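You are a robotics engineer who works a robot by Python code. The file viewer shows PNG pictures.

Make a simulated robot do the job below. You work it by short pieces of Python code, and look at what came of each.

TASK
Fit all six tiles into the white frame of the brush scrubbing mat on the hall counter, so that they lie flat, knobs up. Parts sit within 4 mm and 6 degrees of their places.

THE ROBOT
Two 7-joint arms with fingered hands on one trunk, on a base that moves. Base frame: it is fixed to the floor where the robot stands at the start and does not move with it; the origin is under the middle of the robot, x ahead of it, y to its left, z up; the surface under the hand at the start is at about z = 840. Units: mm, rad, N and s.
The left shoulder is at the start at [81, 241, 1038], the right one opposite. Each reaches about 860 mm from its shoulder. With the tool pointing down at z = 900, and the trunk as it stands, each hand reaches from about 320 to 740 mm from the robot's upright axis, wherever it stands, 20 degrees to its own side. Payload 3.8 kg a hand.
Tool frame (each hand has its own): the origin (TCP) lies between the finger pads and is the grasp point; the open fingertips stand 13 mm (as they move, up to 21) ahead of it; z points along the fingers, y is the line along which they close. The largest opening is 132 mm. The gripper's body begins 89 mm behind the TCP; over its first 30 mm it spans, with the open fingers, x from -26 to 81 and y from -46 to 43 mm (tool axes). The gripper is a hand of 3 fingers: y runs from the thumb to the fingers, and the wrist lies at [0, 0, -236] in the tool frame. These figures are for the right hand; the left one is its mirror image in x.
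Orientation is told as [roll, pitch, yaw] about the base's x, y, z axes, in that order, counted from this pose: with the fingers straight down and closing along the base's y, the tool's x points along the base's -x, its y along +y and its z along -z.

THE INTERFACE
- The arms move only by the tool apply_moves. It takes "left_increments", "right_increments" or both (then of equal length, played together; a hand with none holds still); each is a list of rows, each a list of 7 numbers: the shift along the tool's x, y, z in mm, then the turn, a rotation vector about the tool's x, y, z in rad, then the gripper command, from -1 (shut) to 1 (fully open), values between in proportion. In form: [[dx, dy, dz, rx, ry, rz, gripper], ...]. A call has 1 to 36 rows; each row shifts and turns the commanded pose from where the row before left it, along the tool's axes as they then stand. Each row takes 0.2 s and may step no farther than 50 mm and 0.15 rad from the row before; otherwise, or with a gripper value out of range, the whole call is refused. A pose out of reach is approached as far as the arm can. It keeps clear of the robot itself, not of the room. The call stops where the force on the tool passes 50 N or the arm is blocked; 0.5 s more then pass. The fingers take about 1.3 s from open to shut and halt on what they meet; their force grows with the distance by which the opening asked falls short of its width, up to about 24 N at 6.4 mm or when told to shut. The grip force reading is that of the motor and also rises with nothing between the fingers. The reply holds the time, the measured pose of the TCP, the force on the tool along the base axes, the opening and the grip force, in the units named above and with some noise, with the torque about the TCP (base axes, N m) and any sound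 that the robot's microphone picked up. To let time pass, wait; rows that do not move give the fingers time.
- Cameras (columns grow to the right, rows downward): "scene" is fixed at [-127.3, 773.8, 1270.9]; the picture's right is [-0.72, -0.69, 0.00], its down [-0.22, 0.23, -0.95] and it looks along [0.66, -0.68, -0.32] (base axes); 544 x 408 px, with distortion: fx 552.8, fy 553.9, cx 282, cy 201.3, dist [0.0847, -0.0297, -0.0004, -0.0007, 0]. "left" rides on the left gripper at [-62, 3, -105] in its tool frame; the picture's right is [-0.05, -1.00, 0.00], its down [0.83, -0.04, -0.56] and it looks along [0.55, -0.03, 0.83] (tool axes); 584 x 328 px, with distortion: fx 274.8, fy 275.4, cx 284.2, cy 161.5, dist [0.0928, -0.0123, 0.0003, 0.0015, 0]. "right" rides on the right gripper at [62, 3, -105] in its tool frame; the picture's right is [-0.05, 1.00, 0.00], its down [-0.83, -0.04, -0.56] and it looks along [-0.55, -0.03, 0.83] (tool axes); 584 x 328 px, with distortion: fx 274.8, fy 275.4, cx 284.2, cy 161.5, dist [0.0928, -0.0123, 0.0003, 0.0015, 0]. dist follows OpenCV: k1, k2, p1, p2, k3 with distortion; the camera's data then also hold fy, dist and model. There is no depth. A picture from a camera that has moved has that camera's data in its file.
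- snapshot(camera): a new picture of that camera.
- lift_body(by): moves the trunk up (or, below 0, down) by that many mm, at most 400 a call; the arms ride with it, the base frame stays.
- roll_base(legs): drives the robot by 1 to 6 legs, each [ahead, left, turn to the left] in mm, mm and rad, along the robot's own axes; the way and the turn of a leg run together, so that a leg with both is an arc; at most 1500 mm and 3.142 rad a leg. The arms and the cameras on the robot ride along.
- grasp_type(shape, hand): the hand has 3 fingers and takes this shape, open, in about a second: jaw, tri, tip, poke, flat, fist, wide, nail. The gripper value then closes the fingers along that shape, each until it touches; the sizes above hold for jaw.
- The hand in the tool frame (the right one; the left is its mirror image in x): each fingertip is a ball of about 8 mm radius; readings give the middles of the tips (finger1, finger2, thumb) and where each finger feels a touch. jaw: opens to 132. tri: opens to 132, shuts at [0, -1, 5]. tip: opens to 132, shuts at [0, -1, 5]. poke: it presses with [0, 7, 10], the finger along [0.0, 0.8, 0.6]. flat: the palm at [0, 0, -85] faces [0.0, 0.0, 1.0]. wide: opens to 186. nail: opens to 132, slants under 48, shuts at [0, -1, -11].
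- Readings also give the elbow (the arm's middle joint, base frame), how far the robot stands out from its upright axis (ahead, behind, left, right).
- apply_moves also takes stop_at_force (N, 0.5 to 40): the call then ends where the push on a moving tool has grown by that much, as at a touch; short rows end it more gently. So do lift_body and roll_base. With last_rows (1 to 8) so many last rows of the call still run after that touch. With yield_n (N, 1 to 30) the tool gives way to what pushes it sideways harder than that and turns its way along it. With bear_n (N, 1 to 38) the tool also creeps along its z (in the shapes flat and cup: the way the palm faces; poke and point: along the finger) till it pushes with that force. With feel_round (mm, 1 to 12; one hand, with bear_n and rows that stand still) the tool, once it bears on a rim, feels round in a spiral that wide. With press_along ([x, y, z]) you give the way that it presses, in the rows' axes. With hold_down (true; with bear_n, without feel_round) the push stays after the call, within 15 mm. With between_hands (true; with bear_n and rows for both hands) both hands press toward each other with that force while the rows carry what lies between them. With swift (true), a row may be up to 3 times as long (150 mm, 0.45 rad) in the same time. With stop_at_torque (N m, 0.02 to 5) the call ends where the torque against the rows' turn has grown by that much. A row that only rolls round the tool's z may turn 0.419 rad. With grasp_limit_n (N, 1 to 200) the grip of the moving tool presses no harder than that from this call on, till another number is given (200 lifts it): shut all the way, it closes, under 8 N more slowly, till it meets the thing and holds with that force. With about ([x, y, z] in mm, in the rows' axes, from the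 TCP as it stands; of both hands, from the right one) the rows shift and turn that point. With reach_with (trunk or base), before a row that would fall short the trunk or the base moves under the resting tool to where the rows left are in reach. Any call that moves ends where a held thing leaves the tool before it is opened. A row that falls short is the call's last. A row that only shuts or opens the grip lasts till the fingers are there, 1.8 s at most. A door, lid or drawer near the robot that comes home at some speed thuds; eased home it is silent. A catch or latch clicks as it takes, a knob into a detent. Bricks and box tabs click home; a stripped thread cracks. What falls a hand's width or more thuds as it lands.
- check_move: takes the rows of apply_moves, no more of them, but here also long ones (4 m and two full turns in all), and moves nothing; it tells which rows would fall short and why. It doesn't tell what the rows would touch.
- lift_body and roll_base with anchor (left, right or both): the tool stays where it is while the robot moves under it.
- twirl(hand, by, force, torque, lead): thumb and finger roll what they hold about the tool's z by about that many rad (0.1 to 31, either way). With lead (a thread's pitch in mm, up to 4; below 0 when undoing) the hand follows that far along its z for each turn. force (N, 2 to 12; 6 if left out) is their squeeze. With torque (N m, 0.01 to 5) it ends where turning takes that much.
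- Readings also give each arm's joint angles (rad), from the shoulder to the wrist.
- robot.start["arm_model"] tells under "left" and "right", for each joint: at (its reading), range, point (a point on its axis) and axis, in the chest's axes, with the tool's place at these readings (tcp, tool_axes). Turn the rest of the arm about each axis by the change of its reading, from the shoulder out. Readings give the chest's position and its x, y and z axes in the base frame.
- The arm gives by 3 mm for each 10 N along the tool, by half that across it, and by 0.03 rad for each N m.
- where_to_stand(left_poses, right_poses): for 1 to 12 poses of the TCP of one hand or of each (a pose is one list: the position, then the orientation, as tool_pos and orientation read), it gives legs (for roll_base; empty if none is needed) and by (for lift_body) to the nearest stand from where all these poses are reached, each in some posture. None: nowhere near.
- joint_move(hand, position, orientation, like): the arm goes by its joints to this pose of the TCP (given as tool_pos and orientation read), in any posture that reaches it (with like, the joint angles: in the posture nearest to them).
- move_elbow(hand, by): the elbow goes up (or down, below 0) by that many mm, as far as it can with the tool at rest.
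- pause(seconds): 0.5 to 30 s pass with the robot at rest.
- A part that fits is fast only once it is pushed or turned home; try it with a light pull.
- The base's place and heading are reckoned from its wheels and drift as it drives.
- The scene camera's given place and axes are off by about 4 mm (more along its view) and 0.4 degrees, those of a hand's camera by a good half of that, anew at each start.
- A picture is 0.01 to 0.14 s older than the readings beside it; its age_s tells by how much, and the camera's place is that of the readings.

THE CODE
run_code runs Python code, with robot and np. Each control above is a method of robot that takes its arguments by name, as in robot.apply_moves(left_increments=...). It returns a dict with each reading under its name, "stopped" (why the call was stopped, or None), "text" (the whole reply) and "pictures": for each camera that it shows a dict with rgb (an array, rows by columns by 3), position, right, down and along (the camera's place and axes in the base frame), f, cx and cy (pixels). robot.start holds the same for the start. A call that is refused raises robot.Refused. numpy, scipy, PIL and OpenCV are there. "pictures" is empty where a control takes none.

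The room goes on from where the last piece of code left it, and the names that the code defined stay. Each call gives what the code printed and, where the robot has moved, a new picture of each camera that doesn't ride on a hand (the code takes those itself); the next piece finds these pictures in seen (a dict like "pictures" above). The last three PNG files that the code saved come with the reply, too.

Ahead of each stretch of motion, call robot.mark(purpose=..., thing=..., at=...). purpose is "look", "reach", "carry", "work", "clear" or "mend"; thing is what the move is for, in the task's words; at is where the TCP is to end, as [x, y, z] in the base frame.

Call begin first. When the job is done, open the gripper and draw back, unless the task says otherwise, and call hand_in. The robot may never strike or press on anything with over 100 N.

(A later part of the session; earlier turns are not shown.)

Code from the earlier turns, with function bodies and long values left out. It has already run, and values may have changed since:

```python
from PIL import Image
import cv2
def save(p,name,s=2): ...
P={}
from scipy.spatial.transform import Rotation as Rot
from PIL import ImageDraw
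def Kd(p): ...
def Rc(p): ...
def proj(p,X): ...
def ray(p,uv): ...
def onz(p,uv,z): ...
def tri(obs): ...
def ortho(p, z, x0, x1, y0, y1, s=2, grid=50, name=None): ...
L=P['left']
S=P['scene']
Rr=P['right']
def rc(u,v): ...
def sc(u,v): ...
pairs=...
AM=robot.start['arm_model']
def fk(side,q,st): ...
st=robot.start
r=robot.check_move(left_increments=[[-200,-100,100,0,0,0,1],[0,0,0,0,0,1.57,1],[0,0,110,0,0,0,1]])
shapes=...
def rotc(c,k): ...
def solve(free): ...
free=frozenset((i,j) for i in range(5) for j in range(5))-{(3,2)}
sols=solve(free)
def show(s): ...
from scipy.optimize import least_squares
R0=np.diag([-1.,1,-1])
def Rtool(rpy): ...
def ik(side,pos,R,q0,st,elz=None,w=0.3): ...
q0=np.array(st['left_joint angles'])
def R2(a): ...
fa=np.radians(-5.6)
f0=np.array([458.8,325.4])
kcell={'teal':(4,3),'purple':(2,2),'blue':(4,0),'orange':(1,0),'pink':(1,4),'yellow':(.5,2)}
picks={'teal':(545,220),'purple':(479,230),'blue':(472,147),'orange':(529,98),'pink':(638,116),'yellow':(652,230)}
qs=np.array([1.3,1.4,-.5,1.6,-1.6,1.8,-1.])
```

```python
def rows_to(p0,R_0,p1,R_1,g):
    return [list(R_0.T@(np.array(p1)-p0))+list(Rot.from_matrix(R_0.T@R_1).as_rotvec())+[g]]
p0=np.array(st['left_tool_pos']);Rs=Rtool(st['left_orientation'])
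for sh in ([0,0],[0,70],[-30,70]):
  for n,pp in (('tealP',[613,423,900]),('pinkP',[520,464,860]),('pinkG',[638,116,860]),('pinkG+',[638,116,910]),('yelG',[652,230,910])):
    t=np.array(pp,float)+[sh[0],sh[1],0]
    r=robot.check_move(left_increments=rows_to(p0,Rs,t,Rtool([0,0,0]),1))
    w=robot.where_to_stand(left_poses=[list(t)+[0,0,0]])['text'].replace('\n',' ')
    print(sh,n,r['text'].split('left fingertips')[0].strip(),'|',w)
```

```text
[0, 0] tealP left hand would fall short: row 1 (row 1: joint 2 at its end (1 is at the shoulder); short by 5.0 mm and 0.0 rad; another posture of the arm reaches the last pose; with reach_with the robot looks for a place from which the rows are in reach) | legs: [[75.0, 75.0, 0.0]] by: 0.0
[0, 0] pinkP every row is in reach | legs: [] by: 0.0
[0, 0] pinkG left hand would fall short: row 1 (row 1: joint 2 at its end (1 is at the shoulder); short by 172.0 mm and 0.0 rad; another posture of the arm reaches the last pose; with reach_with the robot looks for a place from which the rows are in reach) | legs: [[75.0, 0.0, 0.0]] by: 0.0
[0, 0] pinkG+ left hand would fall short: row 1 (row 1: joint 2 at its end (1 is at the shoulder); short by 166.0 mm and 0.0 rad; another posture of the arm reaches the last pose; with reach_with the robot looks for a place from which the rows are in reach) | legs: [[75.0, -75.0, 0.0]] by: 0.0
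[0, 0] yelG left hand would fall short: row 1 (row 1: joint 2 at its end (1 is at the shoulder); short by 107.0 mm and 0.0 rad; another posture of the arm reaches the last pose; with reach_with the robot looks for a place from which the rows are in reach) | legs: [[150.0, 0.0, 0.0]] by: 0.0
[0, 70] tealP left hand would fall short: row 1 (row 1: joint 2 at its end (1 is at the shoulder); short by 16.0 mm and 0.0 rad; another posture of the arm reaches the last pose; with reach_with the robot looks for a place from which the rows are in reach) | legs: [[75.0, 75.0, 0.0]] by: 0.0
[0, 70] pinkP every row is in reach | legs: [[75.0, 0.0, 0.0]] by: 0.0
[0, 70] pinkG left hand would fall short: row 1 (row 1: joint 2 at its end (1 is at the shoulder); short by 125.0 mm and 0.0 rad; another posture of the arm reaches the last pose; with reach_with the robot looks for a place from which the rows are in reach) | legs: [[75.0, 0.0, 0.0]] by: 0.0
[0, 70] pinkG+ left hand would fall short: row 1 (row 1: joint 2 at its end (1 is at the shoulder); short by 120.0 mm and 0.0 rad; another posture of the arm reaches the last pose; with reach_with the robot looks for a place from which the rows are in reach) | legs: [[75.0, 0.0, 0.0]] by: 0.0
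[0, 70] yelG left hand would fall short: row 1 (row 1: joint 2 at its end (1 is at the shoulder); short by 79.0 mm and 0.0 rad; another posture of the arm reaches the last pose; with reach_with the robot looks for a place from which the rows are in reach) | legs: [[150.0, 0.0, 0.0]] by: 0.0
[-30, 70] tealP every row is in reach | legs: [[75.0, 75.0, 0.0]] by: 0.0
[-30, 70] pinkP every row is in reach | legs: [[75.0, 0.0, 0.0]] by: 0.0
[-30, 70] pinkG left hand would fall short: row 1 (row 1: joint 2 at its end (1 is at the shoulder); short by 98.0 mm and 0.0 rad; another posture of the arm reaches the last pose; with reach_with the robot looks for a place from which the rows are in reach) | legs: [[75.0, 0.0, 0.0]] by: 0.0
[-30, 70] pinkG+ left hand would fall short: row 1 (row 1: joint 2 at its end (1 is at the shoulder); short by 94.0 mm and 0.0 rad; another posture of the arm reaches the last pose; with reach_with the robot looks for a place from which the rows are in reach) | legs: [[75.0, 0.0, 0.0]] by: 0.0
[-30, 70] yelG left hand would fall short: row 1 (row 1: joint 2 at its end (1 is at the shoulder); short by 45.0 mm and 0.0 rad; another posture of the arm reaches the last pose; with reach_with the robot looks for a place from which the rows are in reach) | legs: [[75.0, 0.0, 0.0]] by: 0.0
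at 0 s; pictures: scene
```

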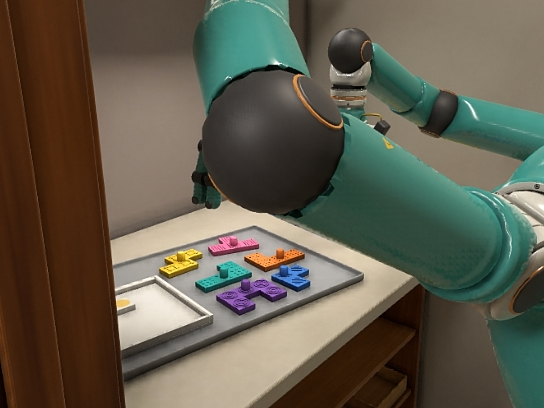

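```python
s2=dict(st); s2['chest position']=np.array(st['chest position'])+[0,-70,0]
qg,e,el=ik('left',np.array([545,215,965.]),Rtool([0,0,-np.pi/2]),np.array([1.8,1.4,-1.1,1.7,-1.4,1.75,-2.3]),s2,1140,w=.1)
print(qg.round(3),e,el)
for t in np.linspace(0,1,11):
    p,R,pts=fk('left',q0+(qg-q0)*t,s2); print(p.round(),R[:,2].round(2),pts[3].round())
ortho(P['scene'],850,490,700,160,300,s=6,grid=10,name='os.png')
```

```text
[ 2.127  1.367 -1.273  1.593 -1.32   1.754 -2.403] 1.3156476624839012e-05 [ 310.31588844  389.86120572 1139.98424818]
[ 327.  276. 1092.] [-0.  0. -1.] [ 126.  451. 1194.]
[ 347.  287. 1080.] [ 0.01 -0.07 -1.  ] [ 133.  460. 1173.]
[ 369.  294. 1065.] [ 0.02 -0.14 -0.99] [ 145.  467. 1154.]
[ 392.  295. 1049.] [ 0.01 -0.19 -0.98] [ 162.  469. 1137.]
[ 416.  291. 1032.] [ 0.01 -0.22 -0.98] [ 181.  468. 1124.]
[ 440.  282. 1015.] [-0.   -0.23 -0.97] [ 203.  463. 1114.]
[ 463.  270. 1000.] [-0.02 -0.23 -0.97] [ 227.  454. 1109.]
[485. 255. 986.] [-0.03 -0.2  -0.98] [ 250.  442. 1110.]
[506. 240. 975.] [-0.03 -0.15 -0.99] [ 273.  427. 1115.]
[526. 226. 968.] [-0.02 -0.09 -1.  ] [ 293.  410. 1125.]
[545. 215. 965.] [-0. -0. -1.] [ 310.  390. 1140.]
at 0 s; pictures: os.png
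```

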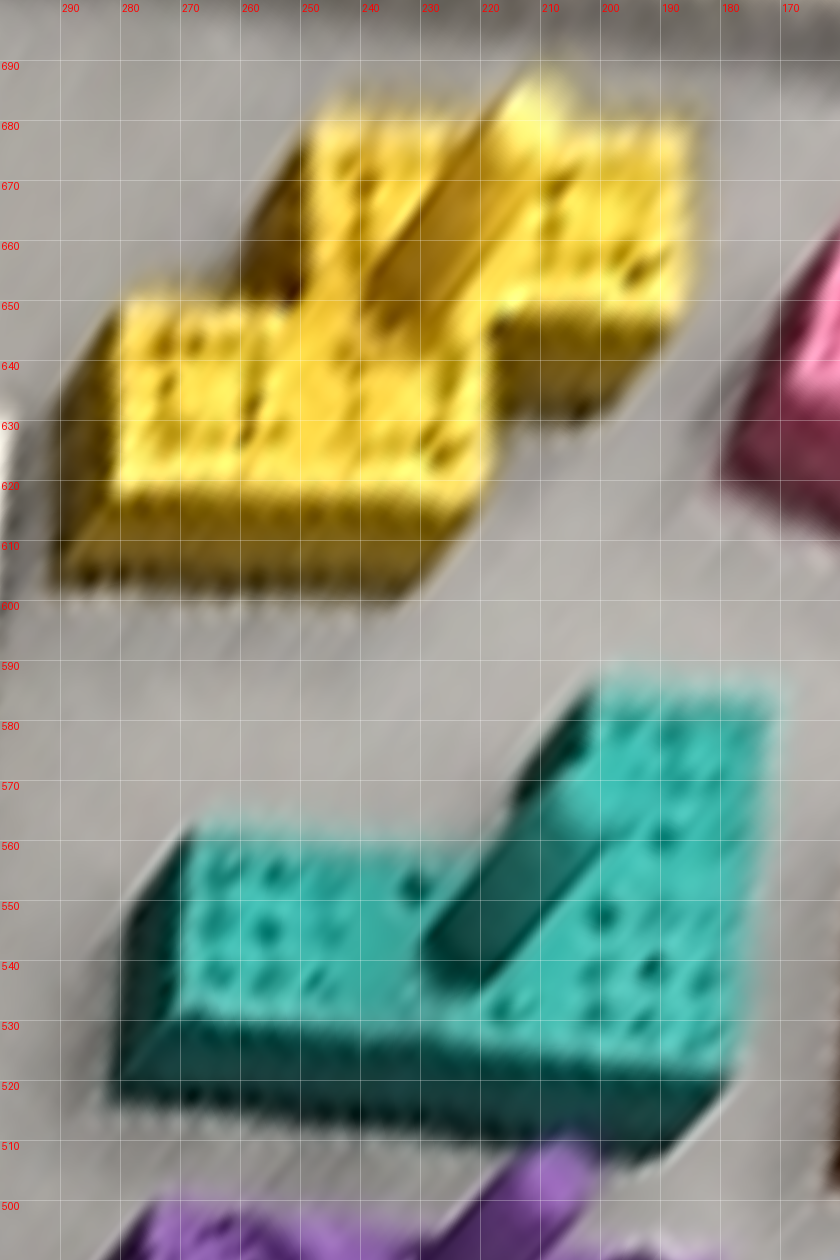

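```python
def brief(r):
    print({k:r.get(k) for k in ('t','stopped','left_tool_pos','left_orientation','left_wrist_force','left_wrist_torque','left_width','left_finger_force','left_fingertips','left_joint angles','left_elbow')})
robot.mark(purpose='reach',thing='teal tile',at=[541,220,965])
r=robot.roll_base(legs=[[0,-70,0]]); print(r['text'])
if r['stopped'] is None:
    r=robot.joint_move(hand='left',position=[541,220,965],orientation=[0,0,-np.pi/2],like=[float(x) for x in qg]); print(r['text'])
    r=robot.snapshot(camera='left'); V1=r['pictures']['left']; V1['r']=r; save(V1,'l.png',2); print(r['text'])
```

```text
t: 1.4
left_tool_pos: [327.6, 277.9, 1091.6]
left_orientation: [0.001, -0.001, -0.003]
left_wrist_force: [-0.9, 0.5, -1.1]
left_wrist_torque: [0.0, -0.01, -0.01]
left_width: 132.2
left_finger_force: 0.1
left_shape: jaw
left_fingertips: [[-12.2, 73.8, 4.6], [12.8, 73.7, 5.1], [-0.1, -74.6, 4.3]]
left_joint angles: [0.869, 2.063, 0.358, 1.962, -0.827, 1.974, -0.775]
left_elbow: [126.9, 450.0, 1191.0]
right_tool_pos: [439.0, -45.7, 989.0]
right_orientation: [0.001, -0.003, 0.0]
right_wrist_force: [-1.0, -0.5, 0.6]
right_wrist_torque: [0.01, -0.02, -0.01]
right_width: 132.1
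right_finger_force: 0.1
right_shape: jaw
right_fingertips: [[11.4, 74.0, 4.4], [-11.7, 73.7, 4.9], [0.4, -75.2, 4.1]]
right_joint angles: [2.105, 0.574, -0.871, 1.663, 1.696, -2.011, 0.023]
right_elbow: [417.0, -314.3, 1093.1]
trunk travel left (down, up): [-350.0, 132.0]
robot x, y, heading: [1.5, -67.7, 0.0]
stands out: [496.0, 280.0, 598.0, 314.0]
chest position: [46.8, -69.0, 1048.9]
chest axes: [[0.874, -0.002, -0.4859], [0.002, 1.0, -0.0006], [0.4859, -0.0005, 0.874]]
t: 4.7
left_tool_pos: [541.1, 218.9, 964.9]
left_orientation: [-0.001, 0.0, -1.57]
left_wrist_force: [0.6, 0.2, 0.1]
left_wrist_torque: [-0.02, -0.01, -0.01]
left_width: 132.2
left_finger_force: 0.1
left_shape: jaw
left_fingertips: [[-12.2, 73.8, 4.6], [12.8, 73.7, 5.1], [-0.1, -74.6, 4.3]]
left_joint angles: [2.103, 1.384, -1.23, 1.607, -1.326, 1.773, -2.402]
left_elbow: [305.7, 394.2, 1133.0]
right_tool_pos: [439.0, -46.9, 987.9]
right_orientation: [0.001, -0.003, 0.0]
right_wrist_force: [0.2, -0.6, -0.5]
right_wrist_torque: [0.02, 0.03, 0.01]
right_width: 132.1
right_finger_force: 0.0
right_shape: jaw
right_fingertips: [[11.4, 74.0, 4.4], [-11.7, 73.7, 4.9], [0.4, -75.2, 4.1]]
right_joint angles: [2.11, 0.574, -0.867, 1.66, 1.698, -2.014, 0.023]
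right_elbow: [413.7, -312.1, 1093.3]
trunk travel left (down, up): [-350.0, 132.0]
robot x, y, heading: [1.5, -68.1, 0.0]
stands out: [624.0, 280.0, 534.0, 314.0]
chest position: [46.6, -69.8, 1046.7]
chest axes: [[0.8727, -0.0018, -0.4883], [0.0021, 1.0, 0.0], [0.4883, -0.001, 0.8727]]
taken
at 5 s; pictures: scene, l.png
```

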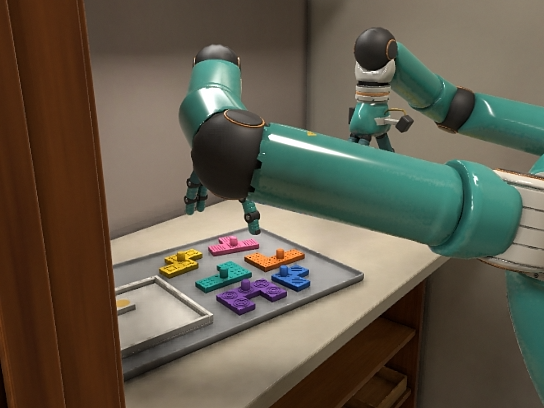

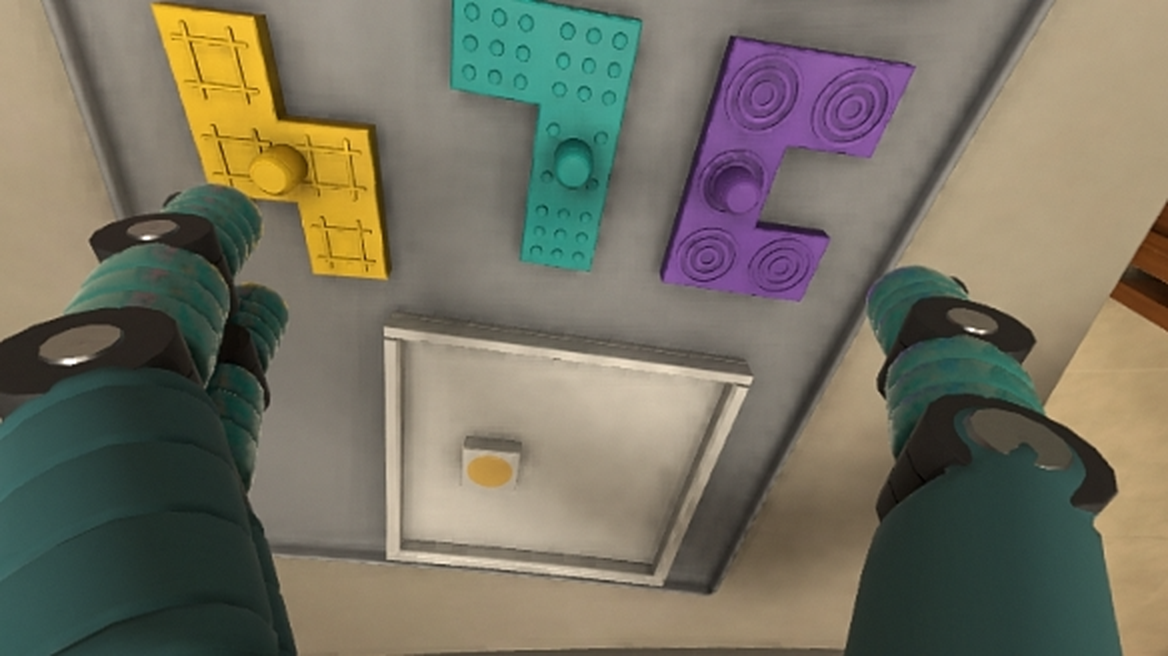

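```python
def look(n=6,cam='left'):
    ps=[robot.snapshot(camera=cam)['pictures'][cam] for _ in range(n)]
    p=dict(ps[0])
    p['rgbf']=np.mean([q['rgb'].astype(np.float32) for q in ps],0); p['rgb']=np.clip(p['rgbf']+.5,0,255).astype(np.uint8)
    for k in ('position','right','down','along'): p[k]=np.mean([q[k] for q in ps],0)
    p['possd']=np.std([q['position'] for q in ps],0); p['axsd']=np.std([q['along'] for q in ps],0)
    return p
V1=look(8); print(V1['position'],V1['possd'],V1['axsd'])
S1=look(8,'scene')
ortho(V1,850,420,700,160,500,s=3.5,grid=20,name='o.png')
Image.fromarray(V1['rgb']).crop((180,145,390,305)).resize((210*6,160*6),Image.BICUBIC).save('a.png')
Image.fromarray(V1['rgb']).crop((70,0,470,160)).resize((400*4,160*4),Image.BICUBIC).save('b.png')
```

```text
[ 543.7  157.8 1070.1] [1.13686838e-13 2.84217094e-14 2.27373675e-13] [0.00000000e+00 1.11022302e-16 1.11022302e-16]
at 5 s; pictures: o.png, a.png, b.png
```

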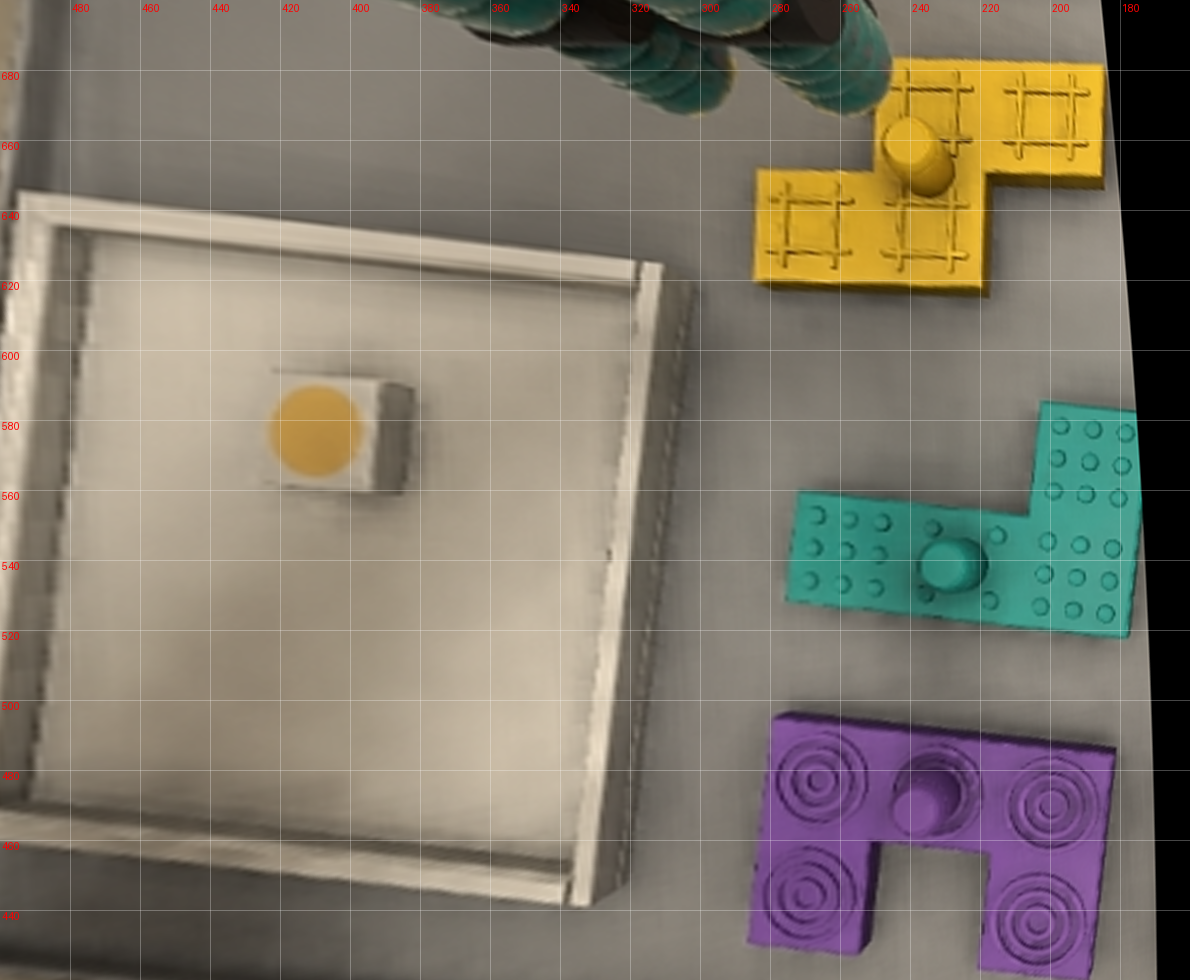

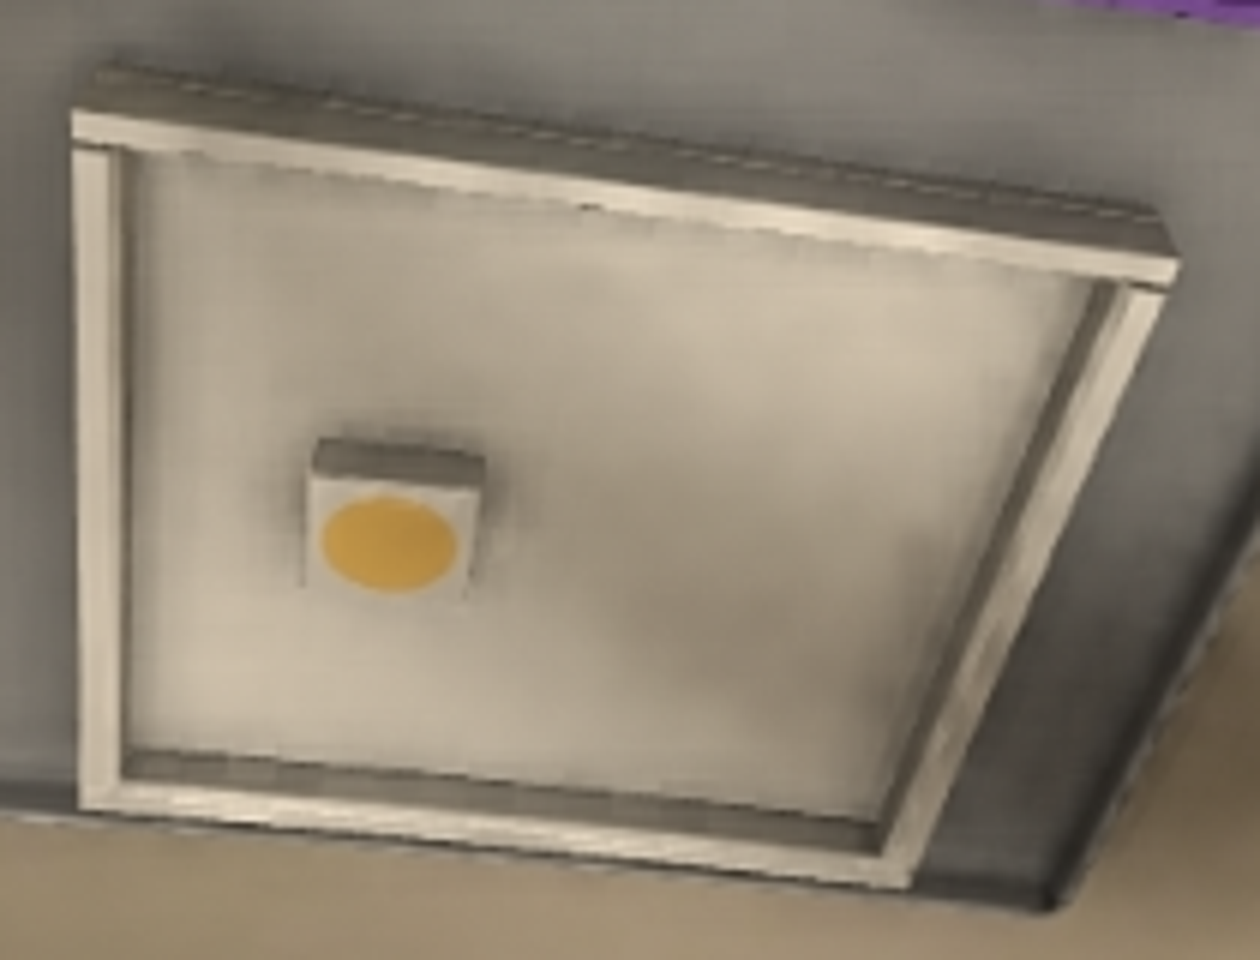

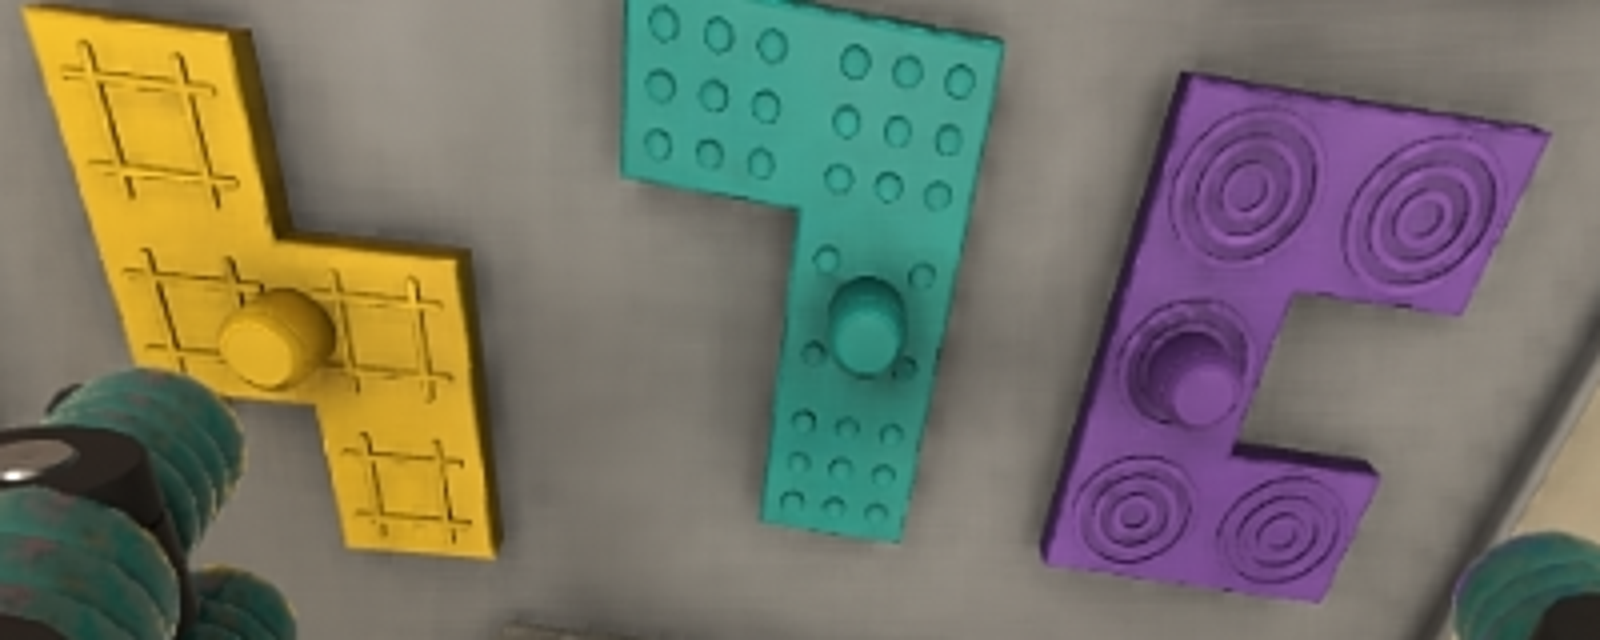

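```python
from scipy.ndimage import map_coordinates, gaussian_filter1d
knobc={'yellow':(.5,1),'pink':(0,1),'teal':(0,1),'orange':(0,1),'purple':(1,1),'blue':(1,1)}
def outline(n):
    cs=set(shapes[n]);E={}
    for a,b in cs:
        if (a,b-1) not in cs: E[(a-.5,b-.5)]=(a+.5,b-.5)
        if (a+1,b) not in cs: E[(a+.5,b-.5)]=(a+.5,b+.5)
        if (a,b+1) not in cs: E[(a+.5,b+.5)]=(a-.5,b+.5)
        if (a-1,b) not in cs: E[(a-.5,b+.5)]=(a-.5,b-.5)
    s=min(E);pts=[s]
    while E[pts[-1]]!=s: pts.append(E[pts[-1]])
    pts=np.array(pts);V=[];N=[]
    for i in range(len(pts)):
        d0=pts[i]-pts[i-1];d1=pts[(i+1)%len(pts)]-pts[i]
        if abs(d0@d1)<.5: V.append(pts[i]-knobc[n]);N.append(np.array([-d0[1],d0[0]])+np.array([-d1[1],d1[0]]))
    return np.array(V),np.array(N)
OUT={n:outline(n) for n in shapes}
G={'pitch':32.,'inset':.6,'th':8.,'kh':16.}
def poly(n,pose,g=None,dz=0):
    # pose: x,y,ztop,yaw[,rx,ry]
    g=g or G;V,N=OUT[n];L=np.c_[V*g['pitch']+N*g['inset'],np.full(len(V),dz)]
    R=Rot.from_euler('z',pose[3]).as_matrix()
    if len(pose)>4: R=Rot.from_rotvec([pose[4],pose[5],0]).as_matrix()@R
    return L@R.T+pose[:3]
def segs_of(Pv): return [(Pv[i],Pv[(i+1)%len(Pv)]) for i in range(len(Pv))]
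def img(p): return p['rgbf'] if 'rgbf' in p else p['rgb'].astype(np.float32)
def samp(I,uv): return np.stack([map_coordinates(I[...,c],[uv[...,1],uv[...,0]],order=1,mode='nearest') for c in range(3)],-1)
HUE={'yellow':(18,30),'pink':(160,176),'teal':(78,92),'orange':(6,17),'purple':(132,150),'blue':(100,115)}
def iscol(c,n):
    h=cv2.cvtColor(np.clip(c,0,255).astype(np.uint8).reshape(-1,1,3),cv2.COLOR_RGB2HSV).reshape(-1,3)
    return (h[:,0]>=HUE[n][0])&(h[:,0]<=HUE[n][1])&(h[:,1]>(70 if n not in('yellow','orange') else 140))
def edges(p,segs,search=2.5,mask=None,col=None,step=2.,margin=2.5,skip=None,thr=6,sign=None):
    I=img(p);out=[]
    for si,(A,B) in enumerate(segs):
        if skip is not None and skip[si]: continue
        Ln=np.linalg.norm(B-A);t=np.arange(margin,Ln-margin,step)/Ln
        X=A+t[:,None]*(B-A);uv=proj(p,X);tg=proj(p,X+(B-A)/Ln*.1)-uv
        ok=(uv[:,0]>3)&(uv[:,0]<I.shape[1]-4)&(uv[:,1]>3)&(uv[:,1]<I.shape[0]-4)
        if not ok.any(): continue
        X=X[ok];uv=uv[ok];tg=tg[ok];tg/=np.linalg.norm(tg,axis=1,keepdims=True)
        nr=np.c_[-tg[:,1],tg[:,0]]
        d=(B-A)/Ln;o3=np.array([d[1],-d[0],0]);sg=np.sign(((proj(p,X+o3*.1)-uv)*nr).sum(1));nr*=sg[:,None] # outward
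        s=np.arange(-search-1.5,search+1.51,.25)
        pr=np.mean([samp(I,uv[:,None]+nr[:,None]*s[None,:,None]+tg[:,None]*k) for k in (-1,0,1)],0)
        gv=gaussian_filter1d(pr,2.2,axis=1,order=1)*4
        g=np.linalg.norm(gv,axis=2) if sign is None else gv.mean(2)*sign[si]*1.7
        for i in range(len(uv)):
            j=6+np.argmax(g[i,6:-6])
            if g[i,j]<thr or g[i,j]<g[i,j-1] or g[i,j]<g[i,j+1]: continue
            off=s[j]+.25*.5*(g[i,j-1]-g[i,j+1])/(g[i,j-1]-2*g[i,j]+g[i,j+1]-1e-9)
            m=uv[i]+nr[i]*off
            if mask is not None and mask[int(np.clip(round(m[1]),0,I.shape[0]-1)),int(np.clip(round(m[0]),0,I.shape[1]-1))]: continue
            if col is not None and not iscol(samp(I,(m-nr[i]*1.8)[None]),col)[0]: continue
            out.append((si,m[0],m[1]))
    return np.array(out).reshape(-1,3)
def norm_pts(p,uv):
    K,d=Kd(p);n=cv2.undistortPointsIter(np.ascontiguousarray(uv,float).reshape(-1,1,2),K,d,None,None,(3,50,1e-9)).reshape(-1,2);return np.c_[n,np.ones(len(n))]
def lineres(p,segs,si,npts):
    A=np.array([s[0] for s in segs])-p['position'];B=np.array([s[1] for s in segs])-p['position']
    l=np.cross(A,B)@Rc(p).T;l/=np.linalg.norm(l[:,:2],axis=1,keepdims=True)
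    return (l[si]*npts).sum(1)*p['f']
def knobmask(p,pose,m=None,r=9):
    m=np.zeros(p['rgb'].shape[:2],np.uint8) if m is None else m.copy()
    a=np.linspace(0,6.28,24);X=np.concatenate([np.c_[pose[0]+r*np.cos(a),pose[1]+r*np.sin(a),np.full(24,pose[2]+h)] for h in (0,17.5)])
    uv=proj(p,X)
    if (uv>-5e3).all(): cv2.fillConvexPoly(m,cv2.convexHull(uv.round().astype(np.int32)),1)
    return m
def sidew(p,n,pose):
    w=[]
    for A,B in segs_of(poly(n,pose)):
        d=(B-A)/np.linalg.norm(B-A);o3=np.array([d[1],-d[0],0]);M=(A+B)/2
        if (p['position']-M)@o3<=0: w.append(0);continue
        q=proj(p,np.array([M,M+d,M-[0,0,G['th']]]));t=q[1]-q[0];t/=np.linalg.norm(t)+1e-9;e=q[2]-q[0];w.append(abs(t[0]*e[1]-t[1]*e[0]))
    return np.array(w)
def tile_edges(p,n,pose,search,mask=None):
    w=sidew(p,n,pose)
    return edges(p,segs_of(poly(n,pose)),search,knobmask(p,pose,mask),n,skip=(w>.6)&(w<2.5))
def fit_tile(p,n,pose,free=(0,1,3),mask=None,searches=(5,3,2,1.5)):
    pose=np.array(pose,float);free=list(free)
    for s in searches:
        E=tile_edges(p,n,pose,s,mask);si=E[:,0].astype(int);npt=norm_pts(p,E[:,1:])
        def f(x):
            q=pose.copy();q[free]=x;return lineres(p,segs_of(poly(n,q)),si,npt)
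        o=least_squares(f,pose[free],loss='cauchy',f_scale=max(.3,s/4),x_scale=np.array([1,1,1,.02,.02,.02])[free]);pose[free]=o.x
    return pose,E,np.median(abs(o.fun))
def overlay(p,items,name,s=3,box=None):
    im=Image.fromarray(p['rgb']);box=box or (0,0,im.width,im.height);im=im.crop(box);im=im.resize((im.width*s,im.height*s),Image.BICUBIC);dr=ImageDraw.Draw(im)
    T=lambda uv:[((u-box[0]+.5)*s-.5,(v-box[1]+.5)*s-.5) for u,v in uv]
    for segs,E in items:
        for A,B in segs:
            uv=proj(p,A+np.linspace(0,1,12)[:,None]*(B-A))
            if (uv>-5e3).all(): dr.line(T(uv),fill=(255,0,0))
        if E is not None:
            for u,v in T(E[:,1:]): dr.ellipse([u-1,v-1,u+1,v+1],fill=(0,0,255))
    im.save(name)
T0={'yellow':[649,233,850,np.radians(-1.5)],'teal':[540,223,850,np.radians(-6)],'purple':[479,231,850,np.radians(-6)],'blue':[472,148,850,0],'orange':[529,98,850,np.radians(-6.6)],'pink':[638,116,850,np.radians(-22)]}
FV={};it=[]
for n in ('yellow','teal','purple'):
    q=np.array(T0[n]);q[2]=854;q[1]+=1
    FV[n]=fit_tile(V1,n,q,(0,1,2,3));print(n,FV[n][0].round(3),len(FV[n][1]),FV[n][2]);it.append((segs_of(poly(n,FV[n][0])),FV[n][1]))
overlay(V1,it,'a.png',4,(70,0,470,160))
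FS={};it=[]
for n in shapes:
    FS[n]=fit_tile(S1,n,T0[n],(0,1,3),searches=(2,1.5,1.5));print('S',n,FS[n][0].round(3),len(FS[n][1]),FS[n][2]);it.append((segs_of(poly(n,FS[n][0])),FS[n][1]))
overlay(S1,it,'b.png',7,(140,225,330,325))
FR={};it=[]
for n in ('blue','orange','pink','purple'):
    q=np.array(T0[n]);q[0]+=1.5
    FR[n]=fit_tile(Rr,n,q,(0,1,2,3),searches=(3,2,1.5));print('R',n,FR[n][0].round(3),len(FR[n][1]),FR[n][2]);it.append((segs_of(poly(n,FR[n][0])),FR[n][1]))
overlay(Rr,it,'c.png',4,(300,15,584,270))
```

```text
yellow [ 6.47543e+02  2.32203e+02  8.56634e+02 -3.30000e-02] 117 0.11355977461305085
teal [ 5.38692e+02  2.23277e+02  8.52860e+02 -1.04000e-01] 107 0.2630174464888816
purple [ 4.76261e+02  2.29402e+02  8.58249e+02 -1.09000e-01] 137 0.15846688831573255
S yellow [ 6.48730e+02  2.33119e+02  8.50000e+02 -3.30000e-02] 115 0.16354885531569419
S pink [ 6.34635e+02  1.22533e+02  8.50000e+02 -3.87000e-01] 92 0.15341882730693263
S teal [ 5.40913e+02  2.23527e+02  8.50000e+02 -1.10000e-01] 119 0.16917871142278412
S orange [ 5.2629e+02  9.9760e+01  8.5000e+02 -1.0900e-01] 123 0.09429934524865272
S purple [ 4.79011e+02  2.29050e+02  8.50000e+02 -1.05000e-01] 149 0.14297893764971165
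S blue [ 4.71003e+02  1.48066e+02  8.50000e+02 -1.20000e-02] 88 0.15793923725660242
R blue [ 4.71957e+02  1.47606e+02  8.53217e+02 -1.60000e-02] 88 0.07722563229227333
R orange [ 5.28591e+02  9.79340e+01  8.52843e+02 -1.14000e-01] 123 0.07269522421821475
R pink [ 6.35126e+02  1.15184e+02  8.54580e+02 -3.77000e-01] 132 0.09570374410419774
R purple [ 4.80193e+02  2.29083e+02  8.53213e+02 -1.13000e-01] 82 0.09812989657774579
at 5 s; pictures: a.png, b.png, c.png
```

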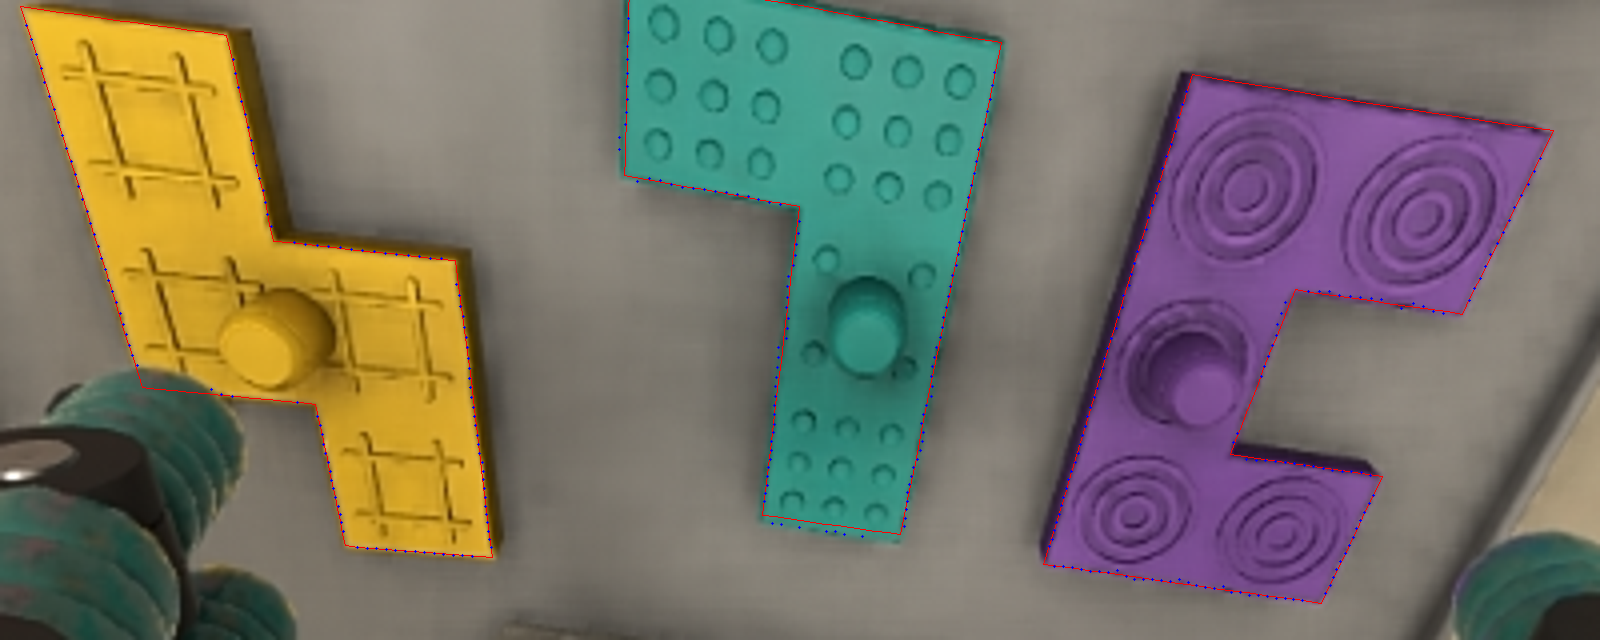

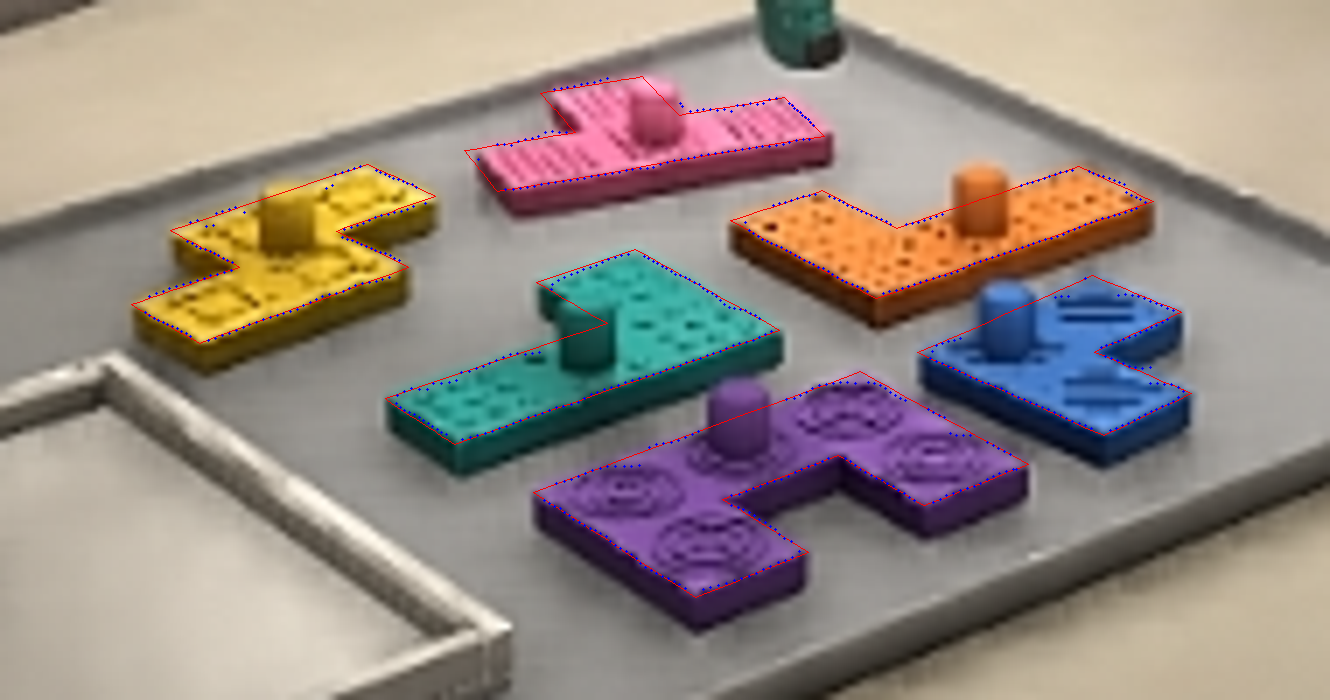

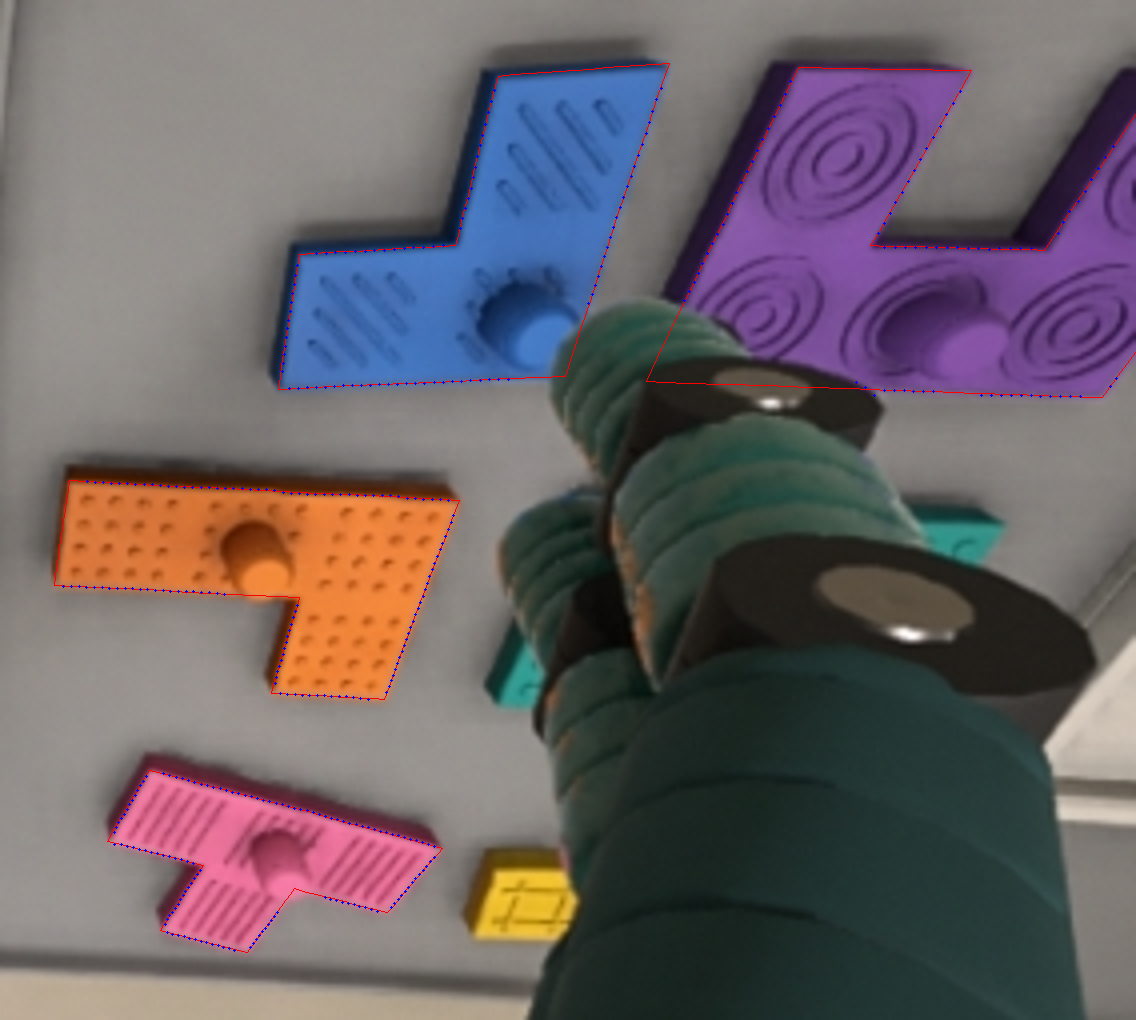

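```python
def corr(p,c):
    q=dict(p);R=Rc(p);U,_,Vt=np.linalg.svd(R);R=U@Vt
    q['position']=p['position']+R.T@c[:3];R=Rot.from_rotvec(c[3:]).as_matrix()@R
    q['right'],q['down'],q['along']=R;return q
def sq(F,h,z,c=(0,0)):
    L=np.array([[-h,-h],[h,-h],[h,h],[-h,h]])+c
    return np.c_[L@R2(F[2]).T+F[:2],np.full(4,z)]
def frame_segs(g):
    F=g['F']
    return segs_of(sq(F,g['ho'],g['zr']))+segs_of(sq(F,g['hi'],g['zr']))+segs_of(sq(F,g['hi'],g['zf']))+segs_of(sq(F,g['hb'],g['zb'],(g['pitch'],0)))+segs_of(sq(F,g['hb'],g['zf'],(g['pitch'],0)))
def a2(u,v): return np.array([180+(u+.5)/6-.5,145+(v+.5)/6-.5])
for z in (854,857,860):
    Q=onz(V1,[a2(71,110),a2(1181,261),a2(908,888),a2(78,806)],z);print(z,Q[:,:2].round(1).tolist(),np.linalg.norm(Q-np.roll(Q,1,0),axis=1).round(1),Q.mean(0).round(1))
print(tri([(V1,a2(71,110)),(S1,sc(277,376))]),tri([(V1,a2(1181,261)),(S1,sc(567,573))]))
print(tri([(V1,a2(483,487)),(S1,sc(178,520))]),tri([(V1,a2(486,458)),(S1,sc(178,546))]))
a=robot.snapshot(camera='left');b=robot.snapshot(camera='left');print(np.abs(a['pictures']['left']['rgb'].astype(int)-b['pictures']['left']['rgb']).mean(),a.keys())
Image.fromarray(S1['rgb']).crop((105,265,225,365)).resize((120*10,100*10),Image.BICUBIC).save('a.png')
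```

```text
854 [[623.2, 308.0], [442.7, 328.6], [462.6, 508.9], [643.7, 487.7]] [180.9 181.7 181.4 182.3] [543.1 408.3 854. ]
857 [[622.1, 305.9], [444.1, 326.3], [463.8, 504.0], [642.4, 483.2]] [178.4 179.2 178.9 179.8] [543.1 404.9 857. ]
860 [[621.0, 303.8], [445.5, 323.9], [464.9, 499.2], [641.0, 478.6]] [175.9 176.7 176.3 177.3] [543.1 401.4 860. ]
(array([621.96938879, 306.11648171, 855.81553754]), [array([ 0.5, -0.5]), array([-0.3, -0.2])]) (array([444.47908389, 325.11660264, 858.18810821]), [array([ 0.2, -0.2]), array([-0.2, -0. ])])
(array([557.58823217, 384.34274676, 857.17084973]), [array([ 0.6, -0.7]), array([-0.5, -0.4])]) (array([557.50010688, 385.32365948, 848.88472227]), [array([ 0.7, -0.8]), array([-0.7, -0.4])])
1.2026012083750974 dict_keys(['stopped', 'text', 'taken', 'pictures'])
at 5 s; pictures: a.png
```

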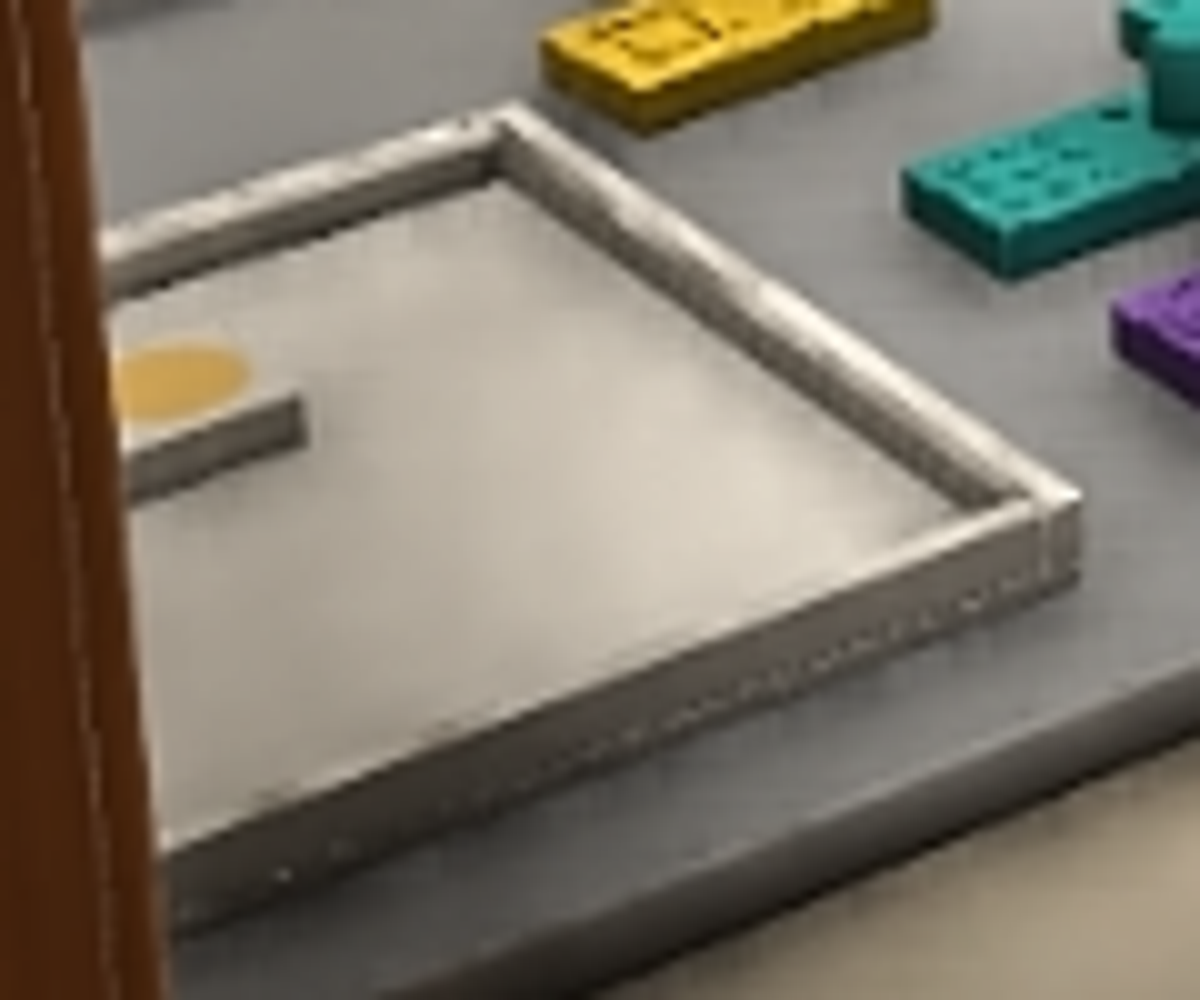

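```python
def frame_segs(g):
    F=g['F']
    return segs_of(sq(F,g['ho'][0],g['zr'][0]))+segs_of(sq(F,g['hi'][0],g['zi'][0]))+segs_of(sq(F,g['hi'][0],g['zf'][0]))+segs_of(sq(F,g['hb'][0],g['zb'][0],(g['pitch'][0],0)))+segs_of(sq(F,g['hb'][0],g['zf'][0],(g['pitch'][0],0)))
FSIGN=[-1]*4+[1]*4+[-1]*4+[-1]*4+[1]*4
def frame_edges(p,g,search,mask=None,drop=()):
    sg=frame_segs(g);skip=[]
    for i,(A,B) in enumerate(sg):
        d=(B-A)/np.linalg.norm(B-A);o3=np.array([d[1],-d[0],0]);M=(A+B)/2
        q=proj(p,np.array([M,M+d,M-[0,0,8]]));t=q[1]-q[0];t/=np.linalg.norm(t)+1e-9;e=q[2]-q[0];w=abs(t[0]*e[1]-t[1]*e[0])
        face=(p['position']-M)@o3
        if i<4: skip.append(False)
        elif i<12: skip.append(face>0 or w<2.5)
        else: skip.append(face<0 or w<2.5)
        if i in drop: skip[-1]=True
    return edges(p,sg,search,mask,None,step=2.,margin=4,skip=skip,sign=FSIGN,thr=10)
A_=lambda *x: np.array(x,float)
X={'pitch':A_(32.3),'inset':A_(.6),'zt':A_(853),'F':A_(543.1,404.5,np.radians(-6.5)),'ho':A_(89),'hi':A_(81.5),'hb':A_(15.8),'zr':A_(857.5),'zi':A_(855.5),'zf':A_(848),'zb':A_(856.5),
   'cL':np.zeros(6),'cR':np.zeros(6),'cS':A_(0,-2,0,0,0,0)}
X['yellow']=A_(648.5,233,-.033);X['teal']=A_(539,223.5,-.107);X['purple']=A_(477,230,-.109);X['blue']=A_(472,147.6,-.016);X['orange']=A_(528.6,98,-.114);X['pink']=A_(637,116,-.377)
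PRI={'cL':(np.zeros(6),A_(2,2,2,.004,.004,.004)),'cR':(np.zeros(6),A_(2.5,2.5,2.5,.005,.005,.005)),'cS':(np.zeros(6),A_(4,4,6,.007,.007,.007))}
def tp(X,n): return A_(X[n][0],X[n][1],X['zt'][0],X[n][2])
def gg(X): return {'pitch':X['pitch'][0],'inset':X['inset'][0],'th':8.}
def camof(X,v):
    p=corr(v['p'],X[v['cam']])
    if v.get('noise'): p=corr(p,X[v['noise']])
    return p
mS=np.zeros((408,544),np.uint8);cv2.fillConvexPoly(mS,np.array([[0,0],[91,0],[129,407],[0,407]]),1)
views=[{'p':V1,'cam':'cL','tiles':['yellow','teal','purple'],'frame':True,'mask':None,'w':1},
       {'p':Rr,'cam':'cR','tiles':['blue','orange','pink','purple'],'frame':False,'mask':None,'w':1},
       {'p':S1,'cam':'cS','tiles':list(shapes),'frame':True,'mask':mS,'w':.5}]
def detect(X,v,search):
    G.update(gg(X));p=camof(X,v);v['obs']=[]
    for n in v['tiles']:
        E=tile_edges(p,n,tp(X,n),search,v['mask'])
        if len(E): v['obs'].append((n,E,E[:,0].astype(int),norm_pts(p,E[:,1:])))
    if v['frame']:
        E=frame_edges(p,X,search,v['mask'],v.get('drop',()))
        if len(E): v['obs'].append(('frame',E,E[:,0].astype(int),norm_pts(p,E[:,1:])))
def objsegs(X,n): return frame_segs(X) if n=='frame' else segs_of(poly(n,tp(X,n),gg(X)))
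def BA(X,views,keys=None,fs=.3):
    keys=keys or list(X);sz=np.cumsum([0]+[len(X[k]) for k in keys])
    def un(x):
        Y=dict(X)
        for i,k in enumerate(keys): Y[k]=x[sz[i]:sz[i+1]]
        return Y
    def f(x):
        Y=un(x);R=[]
        for v in views:
            p=camof(Y,v)
            for n,E,si,npt in v['obs']:
                e=lineres(p,objsegs(Y,n),si,npt);R.append(np.sign(e)*np.sqrt(np.log1p((e/fs)**2))*fs*v['w']*1.5)
        for k in keys:
            if k in PRI: R.append((Y[k]-PRI[k][0])/PRI[k][1])
        return np.concatenate(R)
    o=least_squares(f,np.concatenate([X[k] for k in keys]),x_scale='jac',max_nfev=25)
    sd=np.sqrt(np.diag(np.linalg.pinv(o.jac.T@o.jac)))
    return un(o.x),{k:sd[sz[i]:sz[i+1]] for i,k in enumerate(keys)}
def rep(X,sd):
    for k in sd: print(k,np.round(X[k],4 if len(X[k])>1 else 2).tolist(),'+-',np.round(sd[k],3).tolist())
def ov(X,v,name,s=3,box=None): overlay(camof(X,v),[(objsegs(X,o[0]),o[1]) for o in v['obs']],name,s,box)
np.set_printoptions(suppress=True,linewidth=160)
HUE['pink']=(158,179)
for s,fs in ((3.5,1.5),(2.5,.7),(2,.4),(1.5,.3)):
    for v in views: detect(X,v,s if v['cam']!='cS' else min(s,2))
    X,sd=BA(X,views,fs=fs)
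rep(X,sd)
ov(X,views[0],'a.png',4,(70,0,470,310));ov(X,views[2],'b.png',6,(105,225,330,365))
```

```text
pitch [31.9] +- [0.216]
inset [0.71] +- [0.052]
zt [858.05] +- [2.094]
F [543.0312, 397.6121, -0.1099] +- [1.772, 2.223, 0.003]
ho [86.98] +- [0.57]
hi [79.98] +- [0.547]
hb [14.91] +- [0.414]
zr [862.37] +- [2.057]
zi [860.65] +- [2.081]
zf [852.27] +- [2.119]
zb [861.59] +- [2.118]
cL [0.0317, -0.7333, 0.5268, 0.0004, 0.0004, 0.0025] +- [1.662, 1.561, 1.515, 0.001, 0.002, 0.003]
cR [0.1823, 0.8786, -1.6322, -0.0003, -0.0029, -0.0028] +- [1.765, 1.661, 1.633, 0.002, 0.003, 0.003]
cS [-0.9164, 1.3222, 0.4913, -0.009, -0.0021, 0.0021] +- [2.797, 2.291, 5.505, 0.002, 0.003, 0.002]
yellow [646.7379, 231.3535, -0.0334] +- [2.045, 1.711, 0.004]
teal [539.2795, 221.8351, -0.1005] +- [1.659, 1.63, 0.004]
purple [476.7363, 228.8255, -0.1066] +- [1.554, 1.628, 0.004]
blue [470.7657, 147.4795, -0.0154] +- [1.543, 1.547, 0.006]
orange [526.398, 97.8076, -0.1147] +- [1.66, 1.622, 0.005]
pink [633.5396, 115.7014, -0.3799] +- [2.062, 1.751, 0.006]
at 5 s; pictures: a.png, b.png
```

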